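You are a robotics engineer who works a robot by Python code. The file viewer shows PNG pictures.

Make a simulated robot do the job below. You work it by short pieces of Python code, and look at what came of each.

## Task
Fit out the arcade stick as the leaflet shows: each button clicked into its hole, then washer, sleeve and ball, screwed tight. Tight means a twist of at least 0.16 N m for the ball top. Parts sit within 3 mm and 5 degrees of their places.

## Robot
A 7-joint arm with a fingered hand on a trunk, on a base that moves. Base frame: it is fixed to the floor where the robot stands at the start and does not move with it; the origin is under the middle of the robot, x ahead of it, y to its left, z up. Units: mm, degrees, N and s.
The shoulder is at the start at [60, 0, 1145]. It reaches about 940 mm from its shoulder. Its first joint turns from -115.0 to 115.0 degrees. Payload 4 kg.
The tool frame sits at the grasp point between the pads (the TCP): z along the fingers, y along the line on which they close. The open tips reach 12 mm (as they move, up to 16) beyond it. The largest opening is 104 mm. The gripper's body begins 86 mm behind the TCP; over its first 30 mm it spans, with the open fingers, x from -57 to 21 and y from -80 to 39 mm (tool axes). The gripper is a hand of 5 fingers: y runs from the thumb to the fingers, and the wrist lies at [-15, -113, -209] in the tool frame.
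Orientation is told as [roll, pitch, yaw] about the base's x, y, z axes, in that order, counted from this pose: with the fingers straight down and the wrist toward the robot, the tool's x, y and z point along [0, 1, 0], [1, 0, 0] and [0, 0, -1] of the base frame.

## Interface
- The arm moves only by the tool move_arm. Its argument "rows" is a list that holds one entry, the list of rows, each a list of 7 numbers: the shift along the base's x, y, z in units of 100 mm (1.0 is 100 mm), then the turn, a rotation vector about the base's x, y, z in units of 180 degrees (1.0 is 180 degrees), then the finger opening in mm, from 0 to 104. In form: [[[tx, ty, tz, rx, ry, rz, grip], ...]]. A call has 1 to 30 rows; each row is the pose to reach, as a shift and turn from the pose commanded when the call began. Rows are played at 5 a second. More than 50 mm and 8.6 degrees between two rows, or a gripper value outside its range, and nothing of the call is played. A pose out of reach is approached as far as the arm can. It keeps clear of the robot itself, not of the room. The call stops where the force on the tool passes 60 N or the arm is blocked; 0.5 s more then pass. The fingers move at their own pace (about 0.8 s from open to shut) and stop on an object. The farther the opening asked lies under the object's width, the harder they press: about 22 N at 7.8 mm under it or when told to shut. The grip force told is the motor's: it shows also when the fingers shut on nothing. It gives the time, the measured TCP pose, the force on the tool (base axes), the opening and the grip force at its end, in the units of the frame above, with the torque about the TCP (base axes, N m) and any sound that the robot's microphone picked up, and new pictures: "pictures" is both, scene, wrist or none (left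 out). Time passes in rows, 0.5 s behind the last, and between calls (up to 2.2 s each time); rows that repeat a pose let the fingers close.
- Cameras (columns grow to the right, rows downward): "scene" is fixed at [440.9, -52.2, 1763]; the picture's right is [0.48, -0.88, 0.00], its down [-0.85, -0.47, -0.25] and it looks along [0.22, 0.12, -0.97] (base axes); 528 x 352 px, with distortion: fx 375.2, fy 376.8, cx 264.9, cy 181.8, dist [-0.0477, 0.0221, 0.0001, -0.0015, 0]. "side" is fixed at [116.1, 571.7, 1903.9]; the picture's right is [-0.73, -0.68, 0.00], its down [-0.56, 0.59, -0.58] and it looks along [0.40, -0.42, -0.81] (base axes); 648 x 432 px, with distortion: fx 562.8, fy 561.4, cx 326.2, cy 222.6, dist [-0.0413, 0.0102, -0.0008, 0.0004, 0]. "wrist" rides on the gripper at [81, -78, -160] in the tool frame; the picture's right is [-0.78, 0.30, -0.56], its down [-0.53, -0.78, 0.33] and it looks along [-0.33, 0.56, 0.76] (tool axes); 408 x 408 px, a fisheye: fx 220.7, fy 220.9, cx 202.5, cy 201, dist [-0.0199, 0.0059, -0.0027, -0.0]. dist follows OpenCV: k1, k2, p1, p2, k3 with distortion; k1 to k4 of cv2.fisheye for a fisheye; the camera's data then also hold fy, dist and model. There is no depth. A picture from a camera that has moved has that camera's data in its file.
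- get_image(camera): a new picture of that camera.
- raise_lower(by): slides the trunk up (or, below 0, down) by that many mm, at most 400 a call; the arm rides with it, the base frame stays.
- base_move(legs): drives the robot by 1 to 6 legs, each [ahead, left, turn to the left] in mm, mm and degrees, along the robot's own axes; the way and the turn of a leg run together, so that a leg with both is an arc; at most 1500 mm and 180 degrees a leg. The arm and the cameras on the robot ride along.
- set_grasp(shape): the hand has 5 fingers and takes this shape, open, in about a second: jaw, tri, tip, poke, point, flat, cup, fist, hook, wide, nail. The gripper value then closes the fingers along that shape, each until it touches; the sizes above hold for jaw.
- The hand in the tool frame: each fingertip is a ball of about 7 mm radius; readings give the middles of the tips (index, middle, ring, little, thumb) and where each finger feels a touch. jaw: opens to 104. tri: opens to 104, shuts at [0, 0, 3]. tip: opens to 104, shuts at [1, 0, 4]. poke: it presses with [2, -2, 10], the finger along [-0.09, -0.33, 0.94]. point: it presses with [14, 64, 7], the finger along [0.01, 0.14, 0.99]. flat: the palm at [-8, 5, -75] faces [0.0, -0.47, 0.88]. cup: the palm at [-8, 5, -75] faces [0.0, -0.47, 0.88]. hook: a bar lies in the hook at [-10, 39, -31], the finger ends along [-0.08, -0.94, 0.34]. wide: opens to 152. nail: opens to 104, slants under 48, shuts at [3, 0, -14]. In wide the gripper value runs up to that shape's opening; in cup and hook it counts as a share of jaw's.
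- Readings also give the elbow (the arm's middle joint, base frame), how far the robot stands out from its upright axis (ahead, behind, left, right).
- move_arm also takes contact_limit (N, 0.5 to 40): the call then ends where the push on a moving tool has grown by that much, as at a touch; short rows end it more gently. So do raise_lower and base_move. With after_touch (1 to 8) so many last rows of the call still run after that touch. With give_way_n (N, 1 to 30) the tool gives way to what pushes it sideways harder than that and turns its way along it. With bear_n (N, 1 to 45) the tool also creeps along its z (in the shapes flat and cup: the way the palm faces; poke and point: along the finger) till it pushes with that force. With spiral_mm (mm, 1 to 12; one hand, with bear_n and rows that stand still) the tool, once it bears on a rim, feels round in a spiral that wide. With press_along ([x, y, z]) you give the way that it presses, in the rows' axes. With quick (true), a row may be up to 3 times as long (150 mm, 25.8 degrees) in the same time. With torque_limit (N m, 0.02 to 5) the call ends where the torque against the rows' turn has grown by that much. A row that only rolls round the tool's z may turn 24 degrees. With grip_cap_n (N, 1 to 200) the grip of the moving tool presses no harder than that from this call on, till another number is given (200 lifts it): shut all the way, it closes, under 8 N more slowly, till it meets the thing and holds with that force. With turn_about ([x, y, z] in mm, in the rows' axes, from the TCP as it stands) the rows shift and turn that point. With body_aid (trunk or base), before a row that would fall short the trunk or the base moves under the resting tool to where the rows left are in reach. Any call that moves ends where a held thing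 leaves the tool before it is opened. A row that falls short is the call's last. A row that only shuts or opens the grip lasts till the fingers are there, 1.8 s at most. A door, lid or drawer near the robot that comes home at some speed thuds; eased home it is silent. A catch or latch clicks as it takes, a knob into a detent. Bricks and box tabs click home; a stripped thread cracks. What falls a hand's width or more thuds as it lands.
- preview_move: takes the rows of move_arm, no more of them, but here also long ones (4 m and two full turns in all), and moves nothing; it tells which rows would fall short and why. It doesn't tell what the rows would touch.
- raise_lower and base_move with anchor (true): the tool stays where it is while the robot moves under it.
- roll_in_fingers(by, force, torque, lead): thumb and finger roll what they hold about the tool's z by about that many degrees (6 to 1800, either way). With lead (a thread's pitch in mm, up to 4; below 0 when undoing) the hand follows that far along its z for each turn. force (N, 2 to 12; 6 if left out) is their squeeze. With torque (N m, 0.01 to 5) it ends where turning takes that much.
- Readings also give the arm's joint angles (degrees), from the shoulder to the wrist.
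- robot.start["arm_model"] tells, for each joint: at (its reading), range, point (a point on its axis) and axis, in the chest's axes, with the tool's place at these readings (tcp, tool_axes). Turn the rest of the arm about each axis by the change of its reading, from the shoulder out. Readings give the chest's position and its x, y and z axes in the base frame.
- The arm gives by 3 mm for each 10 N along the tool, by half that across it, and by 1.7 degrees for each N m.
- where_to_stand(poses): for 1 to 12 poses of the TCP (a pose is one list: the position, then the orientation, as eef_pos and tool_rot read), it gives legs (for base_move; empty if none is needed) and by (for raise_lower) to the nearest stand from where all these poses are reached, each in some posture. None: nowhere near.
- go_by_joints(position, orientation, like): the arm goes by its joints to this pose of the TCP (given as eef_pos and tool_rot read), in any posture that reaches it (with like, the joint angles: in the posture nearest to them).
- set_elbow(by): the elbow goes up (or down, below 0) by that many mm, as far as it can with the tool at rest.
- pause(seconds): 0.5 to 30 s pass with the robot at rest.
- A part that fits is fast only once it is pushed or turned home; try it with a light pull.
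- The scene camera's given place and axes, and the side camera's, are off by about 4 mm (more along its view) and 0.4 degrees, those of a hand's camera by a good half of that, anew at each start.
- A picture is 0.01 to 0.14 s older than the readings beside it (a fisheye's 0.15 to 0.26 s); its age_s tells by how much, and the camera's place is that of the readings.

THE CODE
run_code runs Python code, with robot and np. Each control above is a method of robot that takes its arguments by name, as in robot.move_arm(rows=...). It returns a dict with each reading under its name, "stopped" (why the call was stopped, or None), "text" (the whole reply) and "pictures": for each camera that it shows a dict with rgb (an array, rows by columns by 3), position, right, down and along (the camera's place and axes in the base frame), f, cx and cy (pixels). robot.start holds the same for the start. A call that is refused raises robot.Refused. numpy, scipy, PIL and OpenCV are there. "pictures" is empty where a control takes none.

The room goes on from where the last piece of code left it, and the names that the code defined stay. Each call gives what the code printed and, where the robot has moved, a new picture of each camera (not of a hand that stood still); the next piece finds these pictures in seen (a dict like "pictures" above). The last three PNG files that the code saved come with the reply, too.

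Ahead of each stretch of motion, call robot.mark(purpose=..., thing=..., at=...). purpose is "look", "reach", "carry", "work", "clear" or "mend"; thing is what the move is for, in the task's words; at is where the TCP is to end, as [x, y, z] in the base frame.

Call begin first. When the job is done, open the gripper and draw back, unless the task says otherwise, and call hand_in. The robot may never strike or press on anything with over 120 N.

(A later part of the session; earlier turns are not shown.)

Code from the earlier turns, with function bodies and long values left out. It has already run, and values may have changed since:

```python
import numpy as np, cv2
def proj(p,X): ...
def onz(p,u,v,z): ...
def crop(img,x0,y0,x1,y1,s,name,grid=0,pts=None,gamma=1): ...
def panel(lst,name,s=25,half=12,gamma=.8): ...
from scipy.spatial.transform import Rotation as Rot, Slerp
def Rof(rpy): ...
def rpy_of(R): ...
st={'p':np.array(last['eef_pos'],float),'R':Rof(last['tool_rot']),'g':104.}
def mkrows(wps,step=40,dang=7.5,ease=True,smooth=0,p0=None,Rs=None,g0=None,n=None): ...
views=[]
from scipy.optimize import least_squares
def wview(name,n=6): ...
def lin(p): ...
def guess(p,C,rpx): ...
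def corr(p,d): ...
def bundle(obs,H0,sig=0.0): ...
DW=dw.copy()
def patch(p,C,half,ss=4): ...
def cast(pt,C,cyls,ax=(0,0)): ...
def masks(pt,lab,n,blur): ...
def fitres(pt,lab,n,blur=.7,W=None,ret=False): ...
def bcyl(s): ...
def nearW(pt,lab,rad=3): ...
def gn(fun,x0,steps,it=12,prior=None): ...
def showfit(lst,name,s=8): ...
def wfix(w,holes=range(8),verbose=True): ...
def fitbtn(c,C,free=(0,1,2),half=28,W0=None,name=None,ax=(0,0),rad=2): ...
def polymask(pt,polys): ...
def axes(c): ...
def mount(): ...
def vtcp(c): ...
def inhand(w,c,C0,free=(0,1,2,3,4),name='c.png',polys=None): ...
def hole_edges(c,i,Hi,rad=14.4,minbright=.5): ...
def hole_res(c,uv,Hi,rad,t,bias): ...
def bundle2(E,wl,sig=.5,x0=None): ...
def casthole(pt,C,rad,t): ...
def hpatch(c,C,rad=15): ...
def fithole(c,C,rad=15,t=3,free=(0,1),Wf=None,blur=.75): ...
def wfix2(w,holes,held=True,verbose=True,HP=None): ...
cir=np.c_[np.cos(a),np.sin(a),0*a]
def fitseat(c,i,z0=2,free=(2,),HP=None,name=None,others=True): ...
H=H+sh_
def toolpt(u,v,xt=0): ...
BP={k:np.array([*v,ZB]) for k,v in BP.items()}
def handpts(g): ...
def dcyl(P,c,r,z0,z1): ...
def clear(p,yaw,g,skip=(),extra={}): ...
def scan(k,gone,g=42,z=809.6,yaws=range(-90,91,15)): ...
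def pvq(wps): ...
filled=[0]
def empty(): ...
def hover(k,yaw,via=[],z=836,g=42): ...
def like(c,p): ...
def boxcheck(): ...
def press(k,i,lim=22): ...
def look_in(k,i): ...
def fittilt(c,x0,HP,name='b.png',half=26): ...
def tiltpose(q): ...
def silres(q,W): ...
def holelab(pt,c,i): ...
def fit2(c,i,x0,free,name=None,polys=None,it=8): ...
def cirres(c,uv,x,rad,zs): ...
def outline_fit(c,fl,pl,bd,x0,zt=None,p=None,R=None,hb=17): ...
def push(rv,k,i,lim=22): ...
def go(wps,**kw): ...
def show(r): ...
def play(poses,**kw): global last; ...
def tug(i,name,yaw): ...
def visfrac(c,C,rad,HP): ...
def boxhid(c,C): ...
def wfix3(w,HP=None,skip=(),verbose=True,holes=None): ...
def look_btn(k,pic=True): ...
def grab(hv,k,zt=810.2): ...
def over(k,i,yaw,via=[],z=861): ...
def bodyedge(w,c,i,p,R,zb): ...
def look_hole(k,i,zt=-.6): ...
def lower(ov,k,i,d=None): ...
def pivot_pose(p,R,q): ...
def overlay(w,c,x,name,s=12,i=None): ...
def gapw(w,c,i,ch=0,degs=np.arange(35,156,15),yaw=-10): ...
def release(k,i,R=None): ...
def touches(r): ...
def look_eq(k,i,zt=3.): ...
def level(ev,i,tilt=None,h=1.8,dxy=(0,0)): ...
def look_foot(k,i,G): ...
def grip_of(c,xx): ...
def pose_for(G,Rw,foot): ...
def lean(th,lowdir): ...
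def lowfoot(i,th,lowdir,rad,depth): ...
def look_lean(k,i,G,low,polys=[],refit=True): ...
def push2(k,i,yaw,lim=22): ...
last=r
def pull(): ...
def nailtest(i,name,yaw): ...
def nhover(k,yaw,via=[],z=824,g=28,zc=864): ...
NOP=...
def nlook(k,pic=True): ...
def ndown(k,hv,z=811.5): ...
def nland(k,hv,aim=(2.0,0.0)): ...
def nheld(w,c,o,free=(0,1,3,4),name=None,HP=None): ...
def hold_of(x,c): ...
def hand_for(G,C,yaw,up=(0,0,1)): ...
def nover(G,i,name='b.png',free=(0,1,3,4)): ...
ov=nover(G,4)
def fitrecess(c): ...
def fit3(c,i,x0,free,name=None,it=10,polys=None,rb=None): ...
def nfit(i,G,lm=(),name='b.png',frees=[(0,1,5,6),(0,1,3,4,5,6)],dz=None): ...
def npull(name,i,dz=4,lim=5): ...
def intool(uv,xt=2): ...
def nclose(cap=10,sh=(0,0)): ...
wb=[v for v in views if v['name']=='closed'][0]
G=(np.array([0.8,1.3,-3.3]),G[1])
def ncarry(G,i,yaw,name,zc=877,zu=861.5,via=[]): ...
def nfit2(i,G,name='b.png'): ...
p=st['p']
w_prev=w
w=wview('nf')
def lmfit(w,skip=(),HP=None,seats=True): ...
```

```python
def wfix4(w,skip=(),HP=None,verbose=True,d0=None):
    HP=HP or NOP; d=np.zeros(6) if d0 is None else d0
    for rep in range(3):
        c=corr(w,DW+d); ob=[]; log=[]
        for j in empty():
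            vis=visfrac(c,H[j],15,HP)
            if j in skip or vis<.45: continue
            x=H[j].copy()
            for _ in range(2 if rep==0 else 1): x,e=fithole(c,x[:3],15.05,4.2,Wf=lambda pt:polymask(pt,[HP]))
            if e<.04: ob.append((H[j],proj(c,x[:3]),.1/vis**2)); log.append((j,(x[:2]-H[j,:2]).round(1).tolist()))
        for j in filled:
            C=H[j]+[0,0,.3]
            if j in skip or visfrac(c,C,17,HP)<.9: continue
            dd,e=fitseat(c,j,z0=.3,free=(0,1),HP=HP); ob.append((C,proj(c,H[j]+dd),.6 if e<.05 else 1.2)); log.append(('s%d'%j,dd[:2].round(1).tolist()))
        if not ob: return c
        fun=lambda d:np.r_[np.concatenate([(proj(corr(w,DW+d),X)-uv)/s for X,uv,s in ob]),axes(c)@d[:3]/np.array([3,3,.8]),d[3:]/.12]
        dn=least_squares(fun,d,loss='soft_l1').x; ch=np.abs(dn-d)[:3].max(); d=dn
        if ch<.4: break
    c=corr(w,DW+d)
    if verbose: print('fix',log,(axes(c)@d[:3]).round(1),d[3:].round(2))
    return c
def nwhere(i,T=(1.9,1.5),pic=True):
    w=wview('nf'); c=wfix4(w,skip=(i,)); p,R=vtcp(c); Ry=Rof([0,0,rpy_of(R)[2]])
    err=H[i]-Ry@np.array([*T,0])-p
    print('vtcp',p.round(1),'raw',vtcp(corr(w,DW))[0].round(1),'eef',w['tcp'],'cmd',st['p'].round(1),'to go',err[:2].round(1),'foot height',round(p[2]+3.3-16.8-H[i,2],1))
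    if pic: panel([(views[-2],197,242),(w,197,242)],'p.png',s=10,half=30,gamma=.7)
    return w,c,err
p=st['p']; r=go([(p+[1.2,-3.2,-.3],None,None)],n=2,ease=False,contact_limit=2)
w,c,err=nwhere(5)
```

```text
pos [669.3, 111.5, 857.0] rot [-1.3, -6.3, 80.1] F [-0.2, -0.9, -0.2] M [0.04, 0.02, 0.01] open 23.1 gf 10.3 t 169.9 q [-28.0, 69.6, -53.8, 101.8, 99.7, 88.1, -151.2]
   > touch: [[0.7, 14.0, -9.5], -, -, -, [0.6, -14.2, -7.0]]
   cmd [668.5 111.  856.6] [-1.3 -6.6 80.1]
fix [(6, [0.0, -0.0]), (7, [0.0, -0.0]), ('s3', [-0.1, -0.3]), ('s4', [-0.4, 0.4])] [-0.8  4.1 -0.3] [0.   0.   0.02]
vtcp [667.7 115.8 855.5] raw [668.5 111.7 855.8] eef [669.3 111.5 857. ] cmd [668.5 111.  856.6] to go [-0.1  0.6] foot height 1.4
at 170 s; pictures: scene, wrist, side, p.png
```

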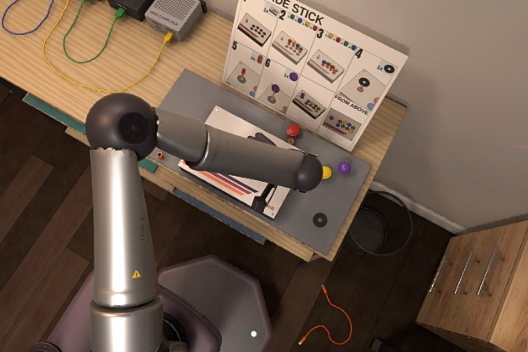

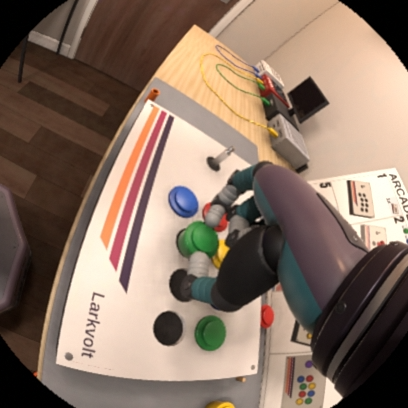

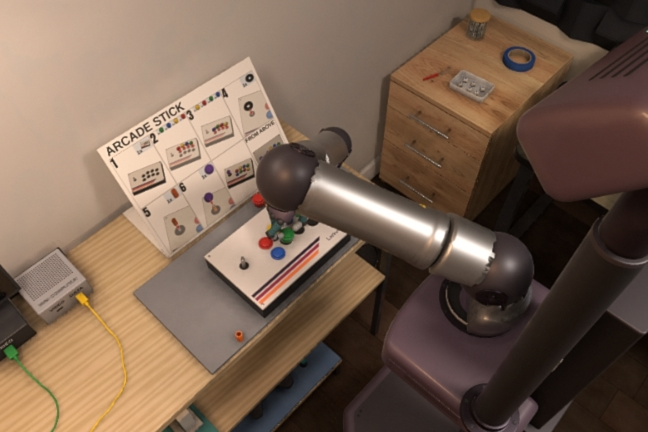

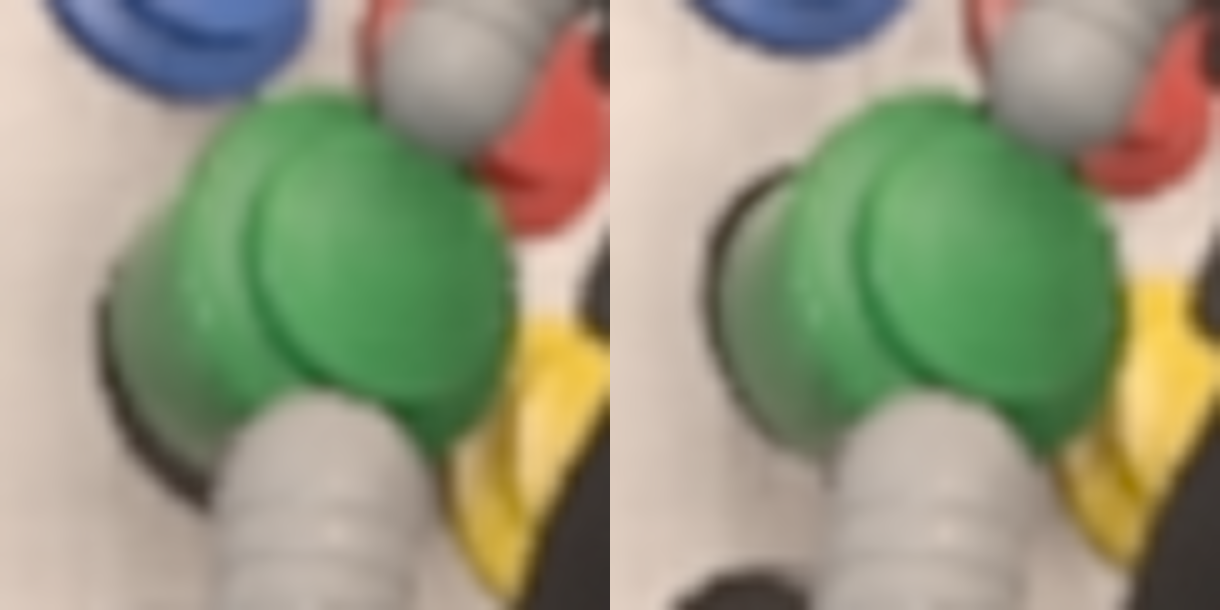

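```python
def footedge(w,c,i,G):
    p,R=vtcp(c); a=R@G[1]; x0=np.r_[p+R@G[0],np.degrees([-a[1],a[0]])]; out=[]
    for fr in [(0,1),(0,1,3,4)]:
        x,e=fit3(c,i,x0,fr,name='b.png'); a=Rot.from_rotvec(np.radians([x[3],x[4],0])).apply([0,0,1]); F=x[:3]-16.8*a
        print(round(e,4),'rel',(x[:3]-H[i]).round(1),'tilt',x[3:5].round(1),'foot',(F-H[i]).round(1),'in tool',(R.T@(x[:3]-p)).round(1),'foot in tool',(R.T@(F-p)).round(1)); out.append(F-H[i])
    return out
footedge(w,c,5,G)
v=views[-4]; cv=wfix4(v,skip=(5,)); print(vtcp(cv)[0]); footedge(v,cv,5,G)
v=views[-2]; cv=wfix4(v,skip=(5,)); print(vtcp(cv)[0]); footedge(v,cv,5,G)
print('image down on panel', (onz(c,185,250,840.6)-onz(c,185,240,840.6)).round(1), 'right',(onz(c,195,240,840.6)-onz(c,185,240,840.6)).round(1),'to camera',(c['position']-H[5]).round(0))
crop(w['rgb'],165,215,225,270,14,'a.png',10,pts=proj(c,H[5]+15.05*cir[::2]))
```

```text
0.0398 rel [-0.1 -1.  18.3] tilt [-0.3  0.1] foot [-0.1 -1.1  1.5] in tool [ 1.9  1.4 -3.3] foot in tool [ 2.3 -0.6 13.4]
0.0398 rel [ 0.9 -0.3 18.3] tilt [-7.4  5. ] foot [-0.5 -2.5  1.7] in tool [ 1.   2.2 -3.2] foot in tool [ 2.4 -1.9 13. ]
fix [(6, [0.1, -0.1]), (7, [0.1, -0.0]), ('s3', [-0.1, -0.3]), ('s4', [-0.4, 0.4])] [ 0.3  3.3 -0.3] [-0.   -0.    0.01]
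[665.98932068 120.67517182 857.38929172]
0.0457 rel [-0.3  3.8 20.2] tilt [-0.3  0.1] foot [-0.3  3.7  3.4] in tool [ 0.4  1.6 -3.3] foot in tool [ 0.8 -0.3 13.4]
0.0401 rel [-0.2  3.9 20.2] tilt [-4.   3.6] foot [-1.3  2.7  3.4] in tool [ 0.3  1.7 -3.2] foot in tool [ 1.6 -1.5 13.2]
fix [(6, [0.0, -0.0]), (7, [0.0, -0.0]), ('s3', [-0.0, -0.3]), ('s4', [-0.5, 0.4])] [-1.6  4.8 -0.3] [0.   0.   0.03]
[666.13800728 119.80149603 856.13448523]
0.049 rel [ 0.5  3.5 18.9] tilt [-0.3  0.1] foot [0.5 3.4 2.1] in tool [-0.1  2.3 -3.2] foot in tool [ 0.3  0.3 13.5]
0.0416 rel [ 0.1  3.3 18.9] tilt [-4.6  2.2] foot [-0.5  2.   2.2] in tool [ 0.2  2.  -3.2] foot in tool [ 1.  -1.3 13.3]
image down on panel [ 1.5 -9.4  0. ] right [10.7  3.8  0. ] to camera [-96. -79. 160.]
at 170 s; pictures: b.png, a.png
```

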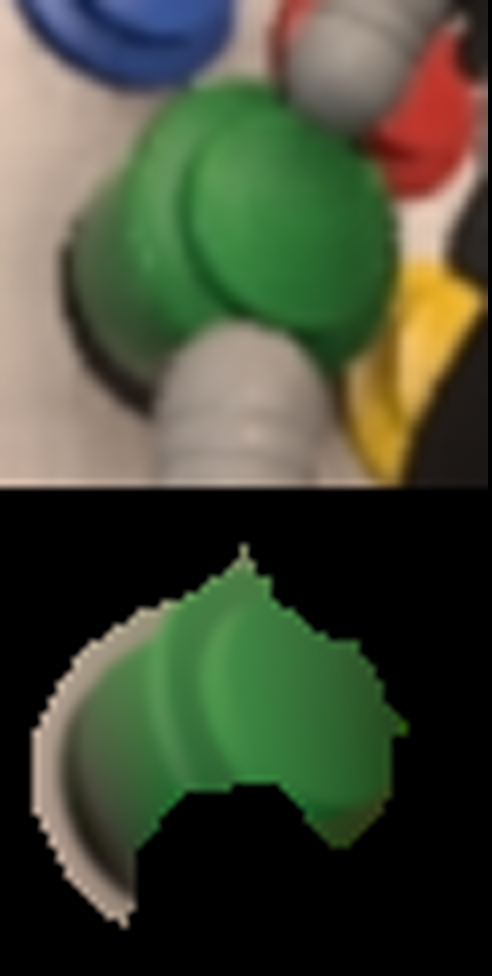

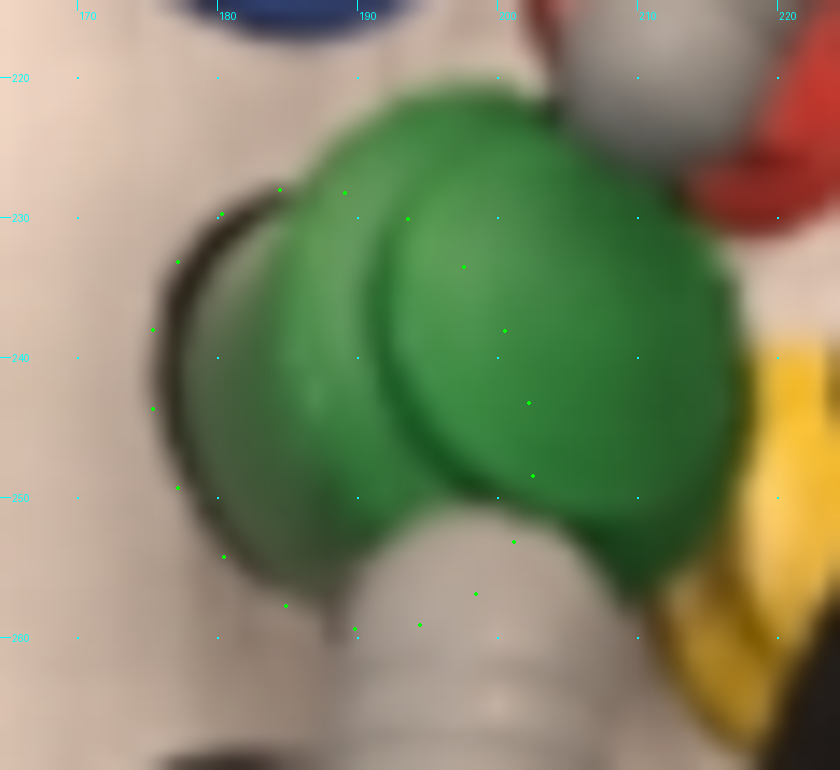

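```python
p=st['p']; r=go([(p+[0,2.3,-1.1],None,None)],n=2,ease=False,contact_limit=2)
w,c,err=nwhere(5); footedge(w,c,5,G); crop(w['rgb'],165,215,225,270,14,'a.png',10,pts=proj(c,H[5]+15.05*cir[::2]))
```

```text
pos [669.6, 114.3, 853.2] rot [-1.2, -6.3, 80.1] F [-0.2, -0.2, 0.0] M [-0.02, 0.04, -0.03] open 23.1 gf 10.2 t 170.8 q [-28.5, 70.0, -54.0, 101.9, 100.3, 88.3, -151.0]
   > touch: [[1.2, 13.8, -9.9], -, -, -, [0.3, -13.6, -7.4]]
   cmd [668.5 113.3 855.5] [-1.3 -6.6 80.1]
fix [(6, [0.1, -0.1]), (7, [0.0, 0.0]), ('s3', [-0.2, -0.2]), ('s4', [-0.4, 0.1])] [-0.4  2.7 -0.2] [0.   0.   0.02]
vtcp [668.3 117.7 853.6] raw [668.7 115.  853.7] eef [669.6 114.3 853.2] cmd [668.5 113.3 855.5] to go [-0.6 -1.4] foot height -0.6
0.0419 rel [ 1.1  1.8 16.3] tilt [-0.3  0.2] foot [ 1.1  1.7 -0.5] in tool [ 1.5  2.4 -3.2] foot in tool [ 1.8  0.5 13.5]
0.0395 rel [ 1.5  1.4 16.3] tilt [-3.4  6. ] foot [-0.3  0.5 -0.3] in tool [ 1.   2.1 -3.2] foot in tool [ 2.9 -1.  13.2]
at 171 s; pictures: scene, wrist, side, p.png, b.png, a.png
```

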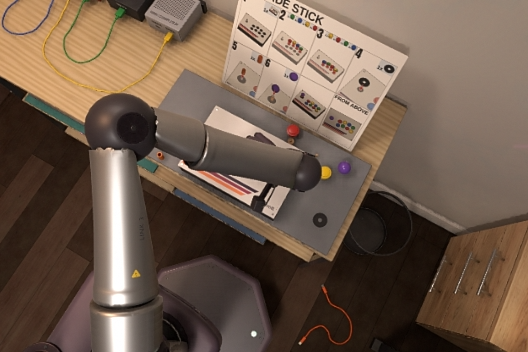

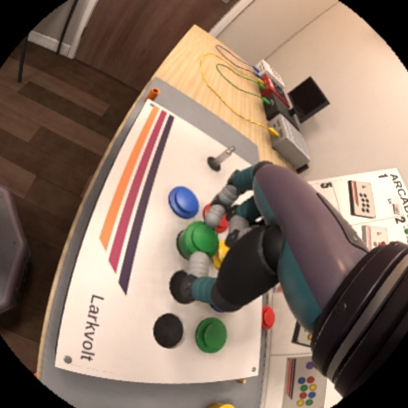

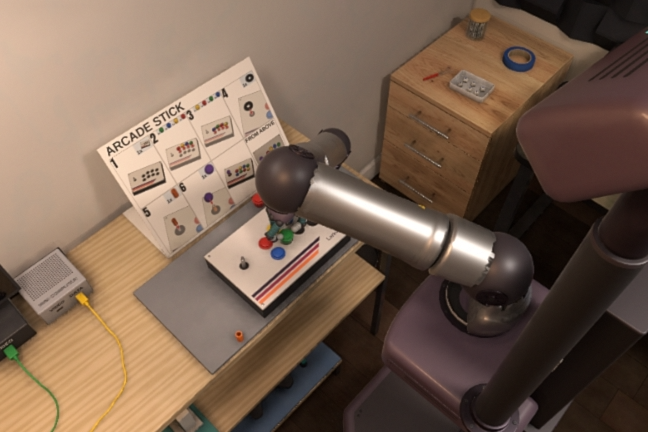

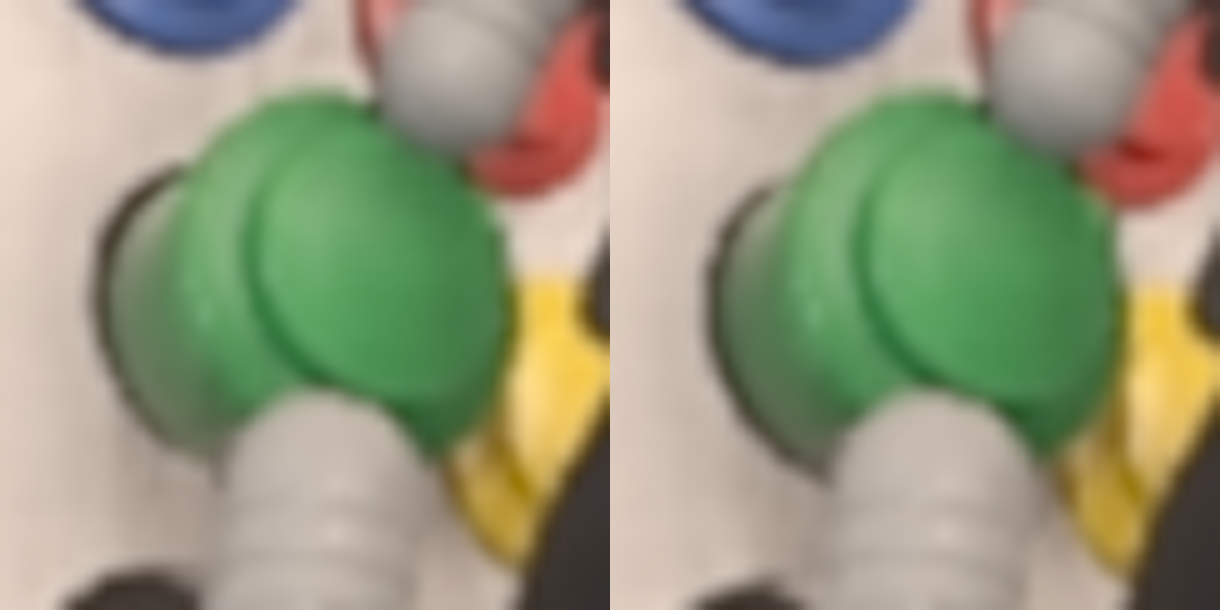

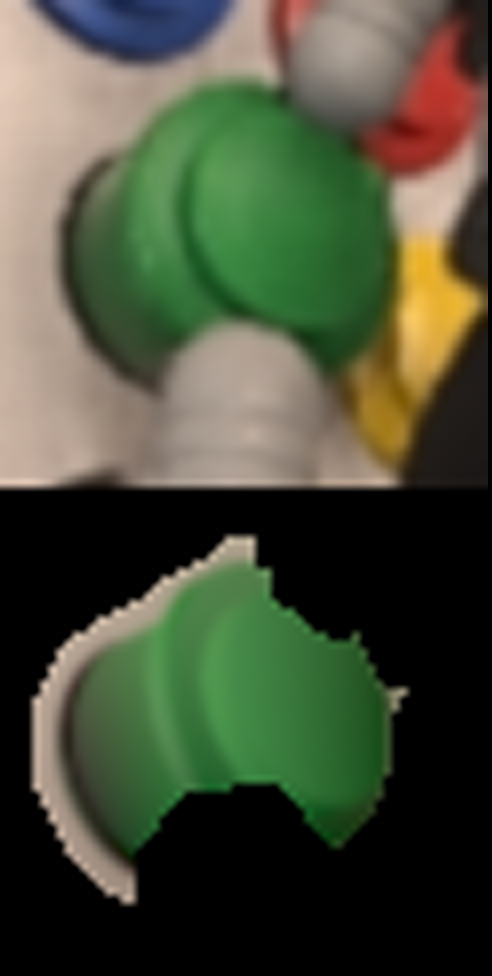

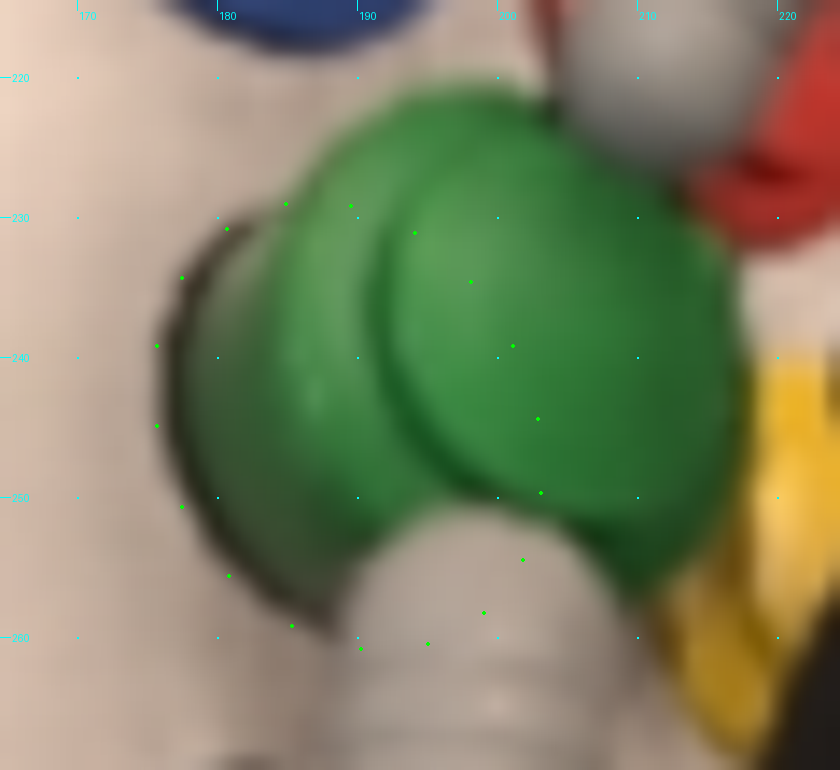

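```python
robot.mark(purpose='work',thing='green button',at=[668,116,838])
p=st['p']; r=go([(p+[0,0,-4],None,None),(p+[-.7,-1.0,-19],None,None)],step=3,ease=False,smooth=0,contact_limit=7)
w_prev=w; w=wview('in'); panel([(w_prev,197,242),(w,197,242)],'p.png',s=10,half=30,gamma=.7); print(r['fingertips'][0],r['fingertips'][4], vtcp(wfix4(w,skip=(5,)))[0].round(1))
```

```text
pos [668.0, 112.9, 839.2] rot [-1.3, -6.4, 80.1] F [1.9, 2.2, 6.8] M [-0.01, 0.06, -0.01] open 24.1 gf 9.7 t 172.5 q [-27.5, 71.8, -52.4, 101.1, 101.6, 87.5, -152.3]
   > touch: [[1.8, 15.3, -10.5], -, -, -, [0.4, -12.9, -7.0]]
   > heard: snap
   cmd [667.8 112.3 836.5] [-1.3 -6.6 80.1]
fix [(7, [-0.1, 0.0]), ('s3', [-0.5, -0.2]), ('s4', [-0.4, -0.3])] [-0.1  3.2  0.3] [0.02 0.03 0.01]
[2.3, 19.8, -12.7] [2.0, -18.6, -15.0] [668.5 117.2 837.1]
at 173 s; pictures: scene, wrist, side, p.png
```

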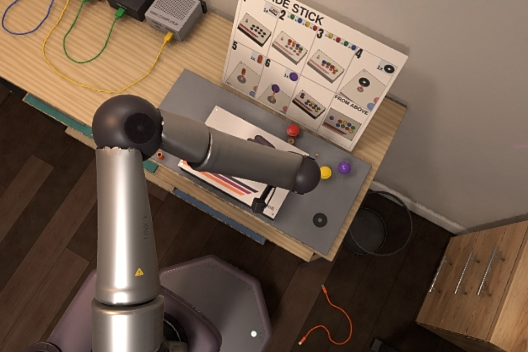

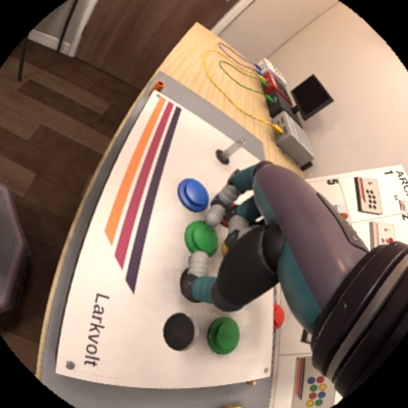

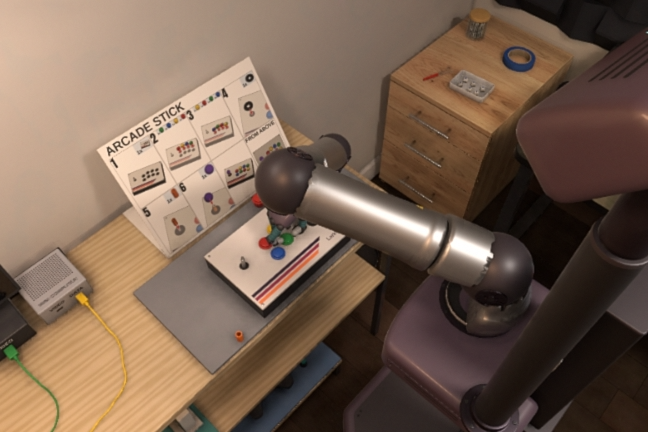

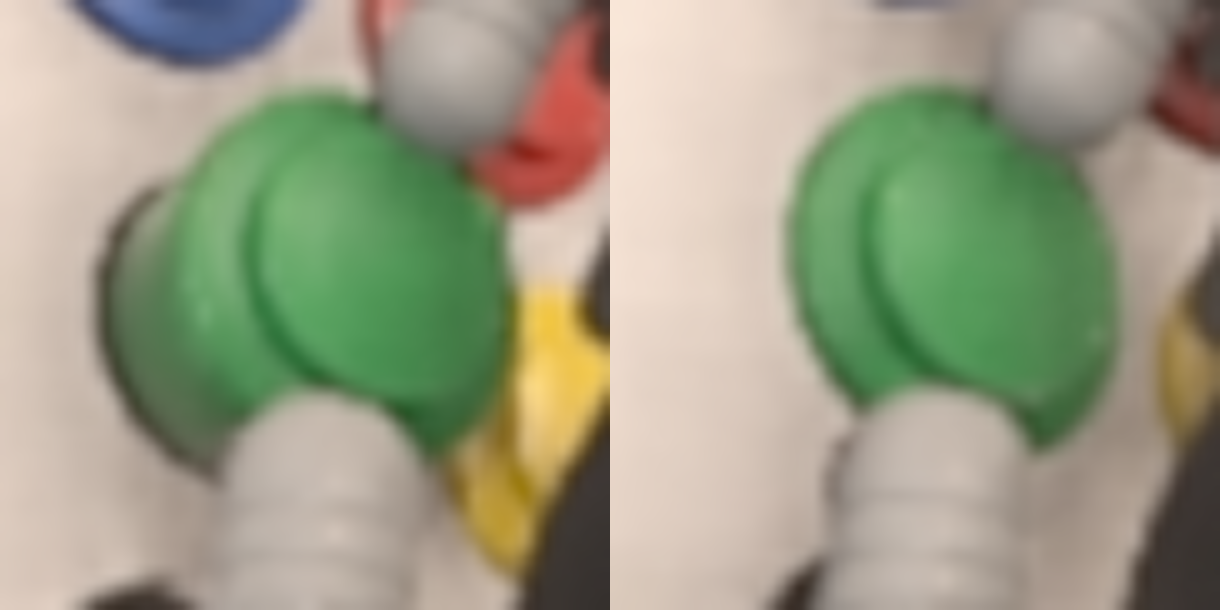

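```python
def npull(name,i,dz=4):
    robot.mark(purpose='work',thing=name+' button',at=[float(v) for v in (*H[i,:2].round(),841)])
    F=np.array(last['contact_force']); d=np.r_[np.clip(F[:2]*.2,-1,1),dz]
    r=go([(st['p']+d,None,None)],n=3,ease=False,hold=2)
    w=wview('pull'); crop(w['rgb'],165,205,235,275,7,'p.png',10,gamma=.7); return r
r=npull('green',5,dz=4.8)
```

```text
pos [668.2, 113.3, 838.6] rot [-1.3, -6.3, 80.1] F [3.2, 1.1, -3.7] M [0.01, 0.06, 0.01] open 23.7 gf 10.1 t 173.6 q [-27.6, 71.5, -52.4, 101.2, 101.3, 87.3, -152.2]
   > mean force: [2.73, 1.6, -4.52]
   > touch: [[1.1, 15.1, -8.3], -, -, -, [-1.1, -13.8, -6.3]]
   cmd [668.2 112.7 841.3] [-1.3 -6.6 80.1]
at 174 s; pictures: scene, wrist, side, p.png
```

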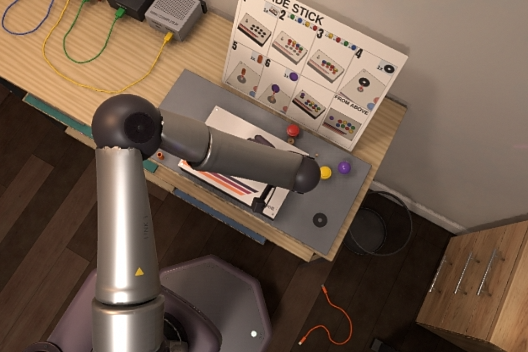

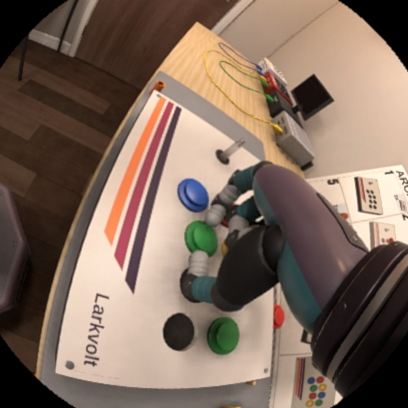

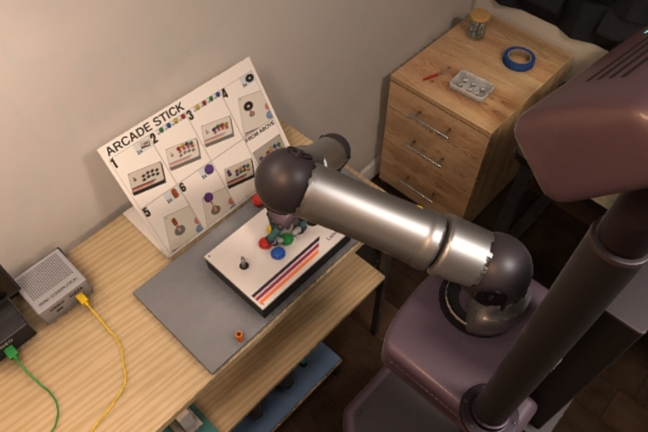

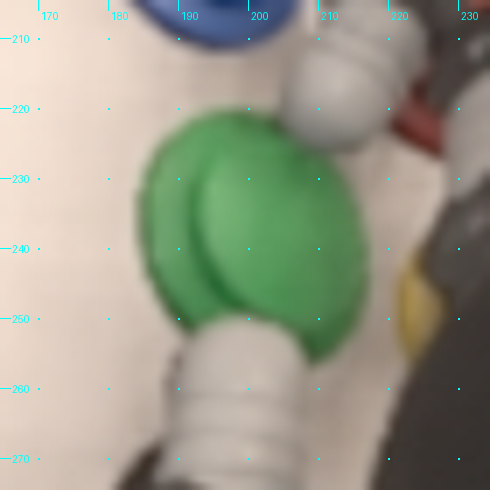

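```python
filled.append(5)
v=[v for v in views if v['name']=='closed'][-1]; cv=corr(v,DW)
print([onz(cv,*uv,790).round(1) for uv in [(222,258),(211,358),(240,96)]])
def nhover(k,yaw,z=815,g=28,zc=866,zs=None,via=[]):
    robot.mark(purpose='reach',thing=k[:-1].replace('yel','yellow')+' button',at=[float(v) for v in (*BP[k][:2].round(),806)])
    p=st['p']; R=Rof([0,0,yaw]); t=BP[k]-1.7*R[:,0]-1.2*R[:,1]
    wps=[([p[0],p[1],zc],None,g)]+via+[([t[0],t[1],zc],R,g),([t[0],t[1],zs or z],None,g)]
    if not pvq(wps): return
    r=go(wps,smooth=.6,pre=[g])
    if zs and not r['stopped']: r=go([([t[0],t[1],z],None,g)],step=6,ease=False,contact_limit=3)
nhover('red1',95,zs=832)
def nlook(k,pic=False):
    w=wview(k); c=wfix4(w,skip=(k,)); p,R=vtcp(c)
    x,e=fitbtn(c,BP[k],free=(0,1),W0=lambda pt:polymask(pt,[NOP]),half=26)
    x,e=fitbtn(c,x[:3],free=(0,1),name='b.png' if pic else None,W0=lambda pt:polymask(pt,[NOP]),half=26)
    print('btn',x[:3].round(1),round(e,3),'plan',BP[k].round(1),'vtcp',p.round(1),rpy_of(R).round(2),'raw',vtcp(corr(w,DW))[0].round(1),'eef',w['tcp'],'cmd',st['p'].round(1))
    print('btn in tool',(R.T@(x[:3]-p)).round(2))
    crop(w['rgb'],165,200,245,290,7,'w.png',10,gamma=.7)
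    return w,c,p,x[:3]
hv=nlook('red1',True)
```

```text
[array([843.2,  -0.5, 790. ]), array([ 848.3, -101.7,  790. ]), array([846.8, 282.3, 790. ])]
preview: every row is in reach
pos [819.9, 65.6, 829.3] rot [-0.1, 0.3, 94.9] F [-0.7, -0.1, 0.2] M [0.0, -0.01, -0.01] open 27.5 gf 0.1 t 177.1 q [-11.2, 84.8, -55.0, 52.2, 90.9, 91.3, -134.0]
   cmd [818.4  65.6 832. ] [ 0.  0. 95.]
pos [819.2, 66.3, 812.4] rot [0.0, 0.3, 94.9] F [-0.5, -0.3, 0.1] M [-0.02, 0.03, 0.0] open 27.5 gf 0.1 t 178.2 q [-10.6, 86.4, -54.1, 51.0, 91.0, 90.1, -134.1]
   cmd [818.4  65.6 815. ] [ 0.  0. 95.]
fix [('s0', [-0.3, 0.9]), ('s2', [0.5, -0.1]), ('s3', [1.2, -1.1]), ('s1', [0.1, 0.3]), ('s4', [-1.0, 0.9]), ('s5', [-0.4, 0.6])] [-1.1  0.8 -0.4] [-0.04 -0.01 -0.  ]
btn [818.6  62.6 808.7] 0.024 plan [816.6  66.6 808.7] vtcp [819.1  66.5 814.1] [-0.08  0.24 94.96] raw [820.2  65.8 814.5] eef [819.2  66.3 812.4] cmd [818.4  65.6 815. ]
btn in tool [ 0.82 -3.82  5.4 ]
at 178 s; pictures: scene, wrist, side, b.png, w.png
```

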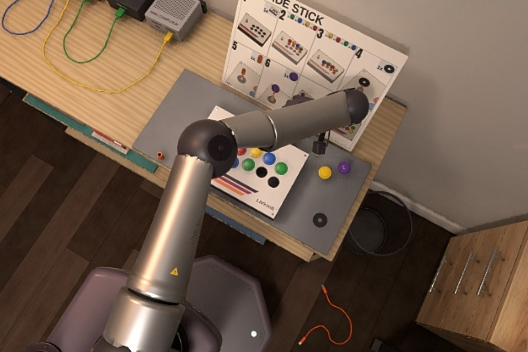

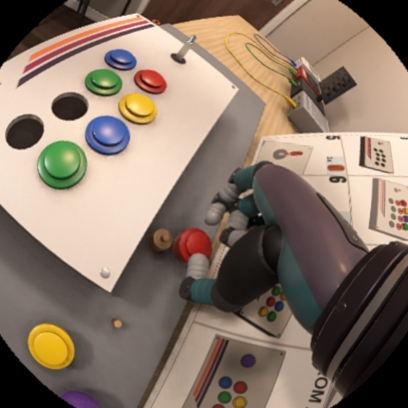

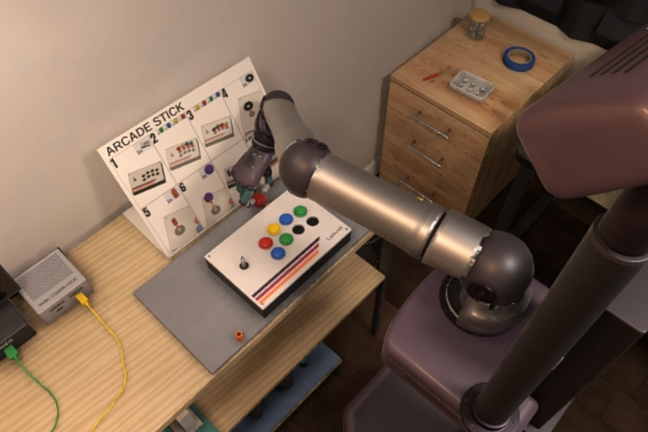

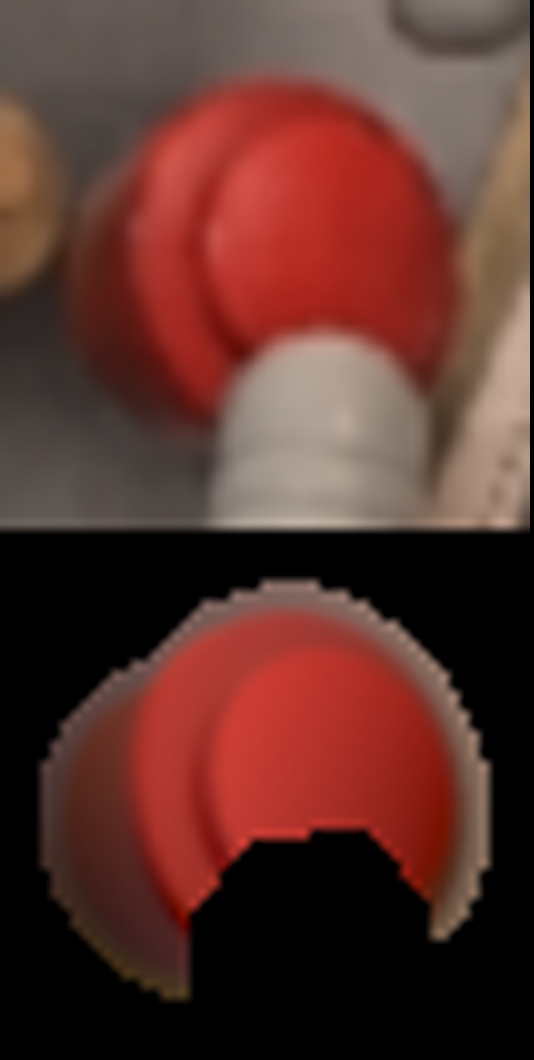

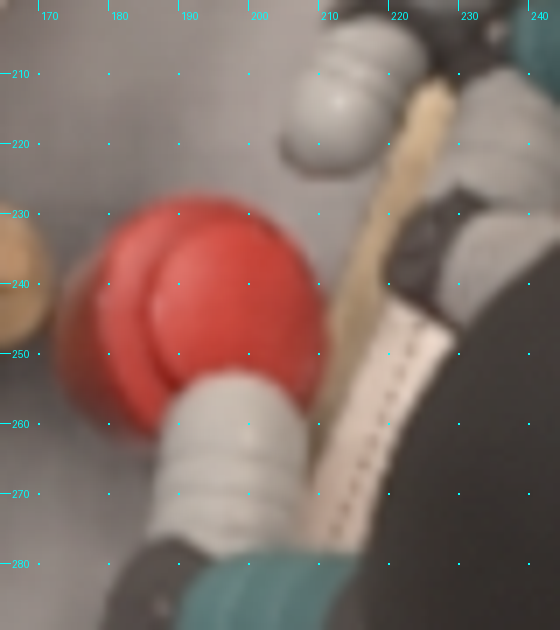

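```python
R=st['R']; t=st['p']+R@np.array([-.5,-3.4,0])+[0,0,-2.2]
go([(t,None,None)],n=2,ease=False,contact_limit=2.5)
hv=nlook('red1')
```

```text
pos [819.0, 63.8, 811.4] rot [0.0, 0.3, 94.9] F [-0.1, -0.5, -0.1] M [0.0, 0.02, -0.03] open 27.5 gf 0.0 t 178.9 q [-10.3, 86.6, -54.0, 50.6, 90.9, 90.0, -134.2]
   cmd [819.2  62.2 812.8] [ 0.  0. 95.]
fix [('s0', [-0.3, 1.4]), ('s2', [0.2, 0.1]), ('s3', [1.0, -1.2]), ('s1', [-0.2, 0.7]), ('s4', [-0.3, 0.6]), ('s5', [-0.7, 1.0])] [-0.7  0.6 -0.5] [-0.04 -0.01 -0.01]
btn [818.1  62.9 808.7] 0.027 plan [816.6  66.6 808.7] vtcp [819.3  64.6 811.4] [ 0.04  0.17 94.96] raw [820.   64.2 811.9] eef [819.   63.8 811.4] cmd [819.2  62.2 812.8]
btn in tool [ 1.34 -1.65  2.72]
at 179 s; pictures: scene, wrist, side, w.png
```

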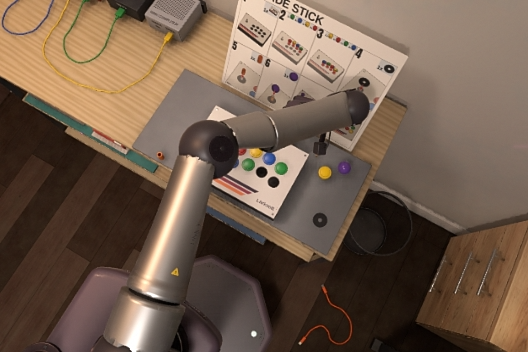

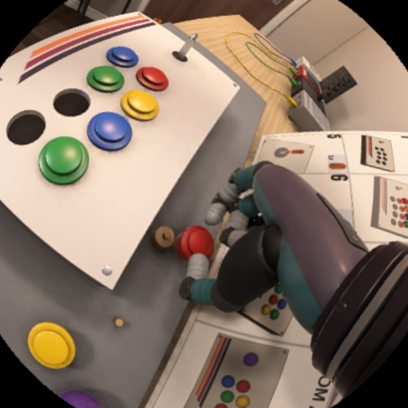

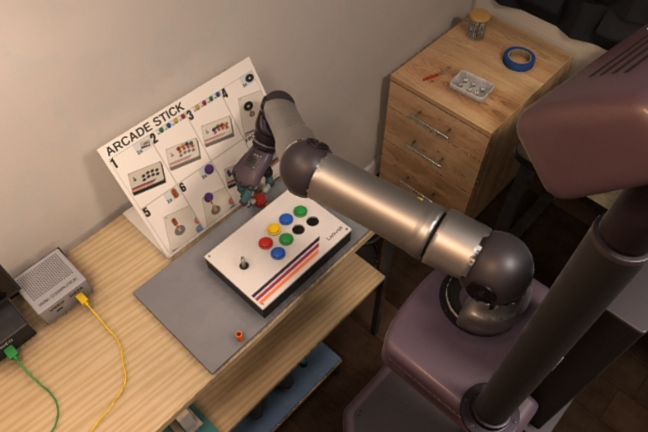

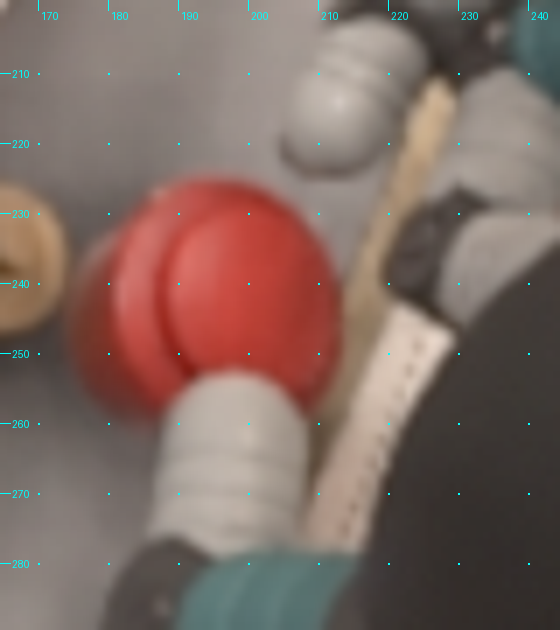

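```python
p=st['p']; r=go([(p+[0,0,-10],None,None)],step=2.5,ease=False,contact_limit=2.0)
hv=nlook('red1')
```

```text
pos [819.9, 63.2, 806.6] rot [0.0, 0.3, 94.9] F [0.4, 0.1, 2.1] M [0.0, 0.0, 0.0] open 27.6 gf 0.1 t 180.3 q [-9.9, 87.0, -53.5, 50.1, 90.8, 89.6, -134.2]
   > touch: [[4.5, 16.8, -6.8], -, -, -, -]
   > stopped in row 4: the force on the tool changed by as much as was asked; the commanded pose now lies on the row's line, as far along as the tool got
   cmd [819.9  63.2 806.6] [ 0.   0.3 94.9]
fix [(6, [0.0, -0.1]), (7, [0.1, -0.0]), ('s0', [0.0, -0.1]), ('s2', [0.1, -0.1]), ('s3', [0.2, -0.1]), ('s1', [0.1, 0.2]), ('s4', [0.1, -0.2]), ('s5', [0.1, -0.2])] [-0.9  2.9  0.3] [-0.01 -0.    0.03]
btn [817.3  66.5 808.7] 0.026 plan [816.6  66.6 808.7] vtcp [818.8  67.1 806. ] [ 0.02  0.1  94.97] raw [819.7  64.2 805.7] eef [819.9  63.2 806.6] cmd [819.9  63.2 806.6]
btn in tool [ 1.53 -0.4  -2.68]
at 180 s; pictures: scene, wrist, side, w.png
```

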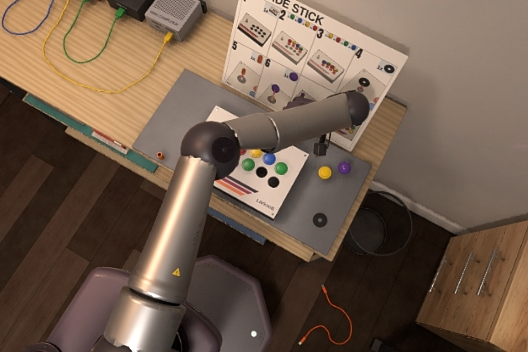

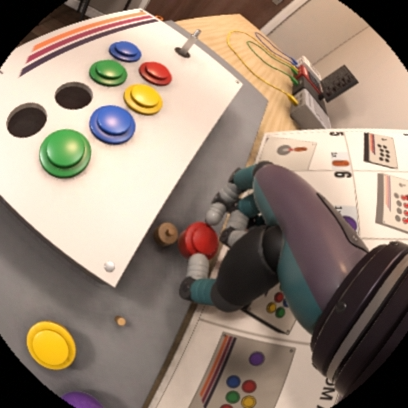

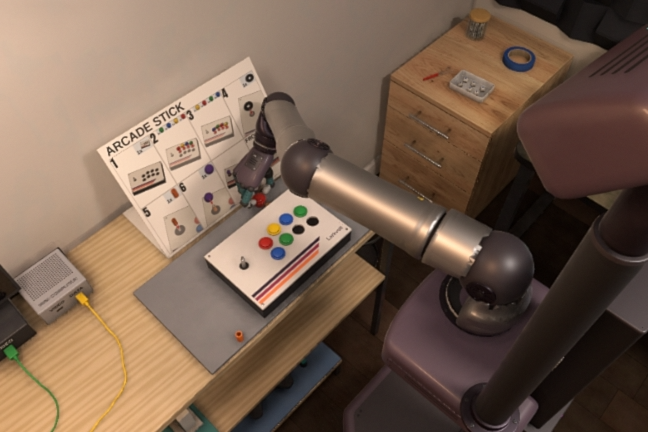

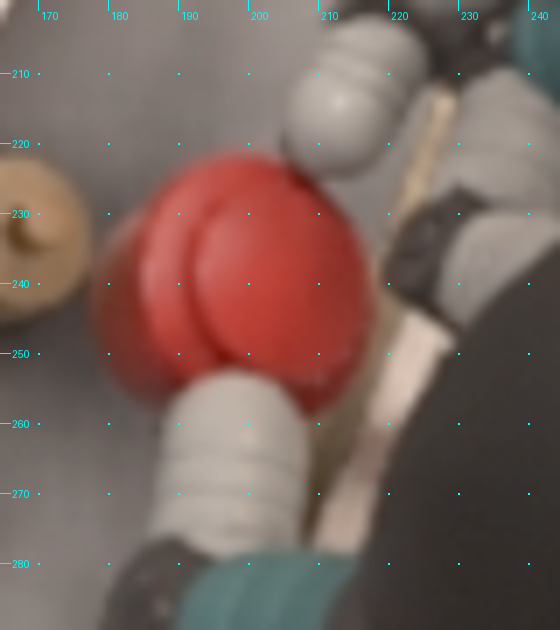

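```python
w=nclose(sh=(0.4,-0.9)); c=wfix4(w,skip=('red1',)); nheld(w,c,np.array([1.5,.5,-2.9]),free=(0,1))
panel([(wb,203,240),(w,203,240)],'p.png',s=9,half=36,gamma=.7)
```

```text
pos [819.8, 62.1, 807.8] rot [0.0, 0.3, 94.9] F [-1.0, 0.2, 3.3] M [0.0, 0.03, -0.02] open 19.1 gf 8.3 t 182.1 q [-9.8, 87.0, -53.5, 50.1, 90.7, 89.6, -134.3]
   > mean force: [-0.05, 0.51, 2.6]
   > touch: [[1.8, 11.2, -9.1], -, -, -, [0.6, -13.5, -9.3]]
[3.1, 16.5, -14.0] [2.4, -18.6, -16.2]
fix [(6, [-0.1, 0.1]), (7, [-0.0, 0.0]), ('s0', [-0.0, 0.0]), ('s2', [0.0, 0.0]), ('s3', [0.1, -0.1]), ('s1', [-0.1, 0.2]), ('s4', [0.1, -0.0]), ('s5', [0.0, -0.1])] [-0.6  3.  -0.5] [-0.05 -0.01  0.01]
held [816.9  64.4 809.   -0.1   0. ] 0.0281 in tool [ 1.64 -1.41 -2.9 ] vtcp [818.4  65.9 806.1]
at 182 s; pictures: scene, wrist, side, w.png, p.png
```

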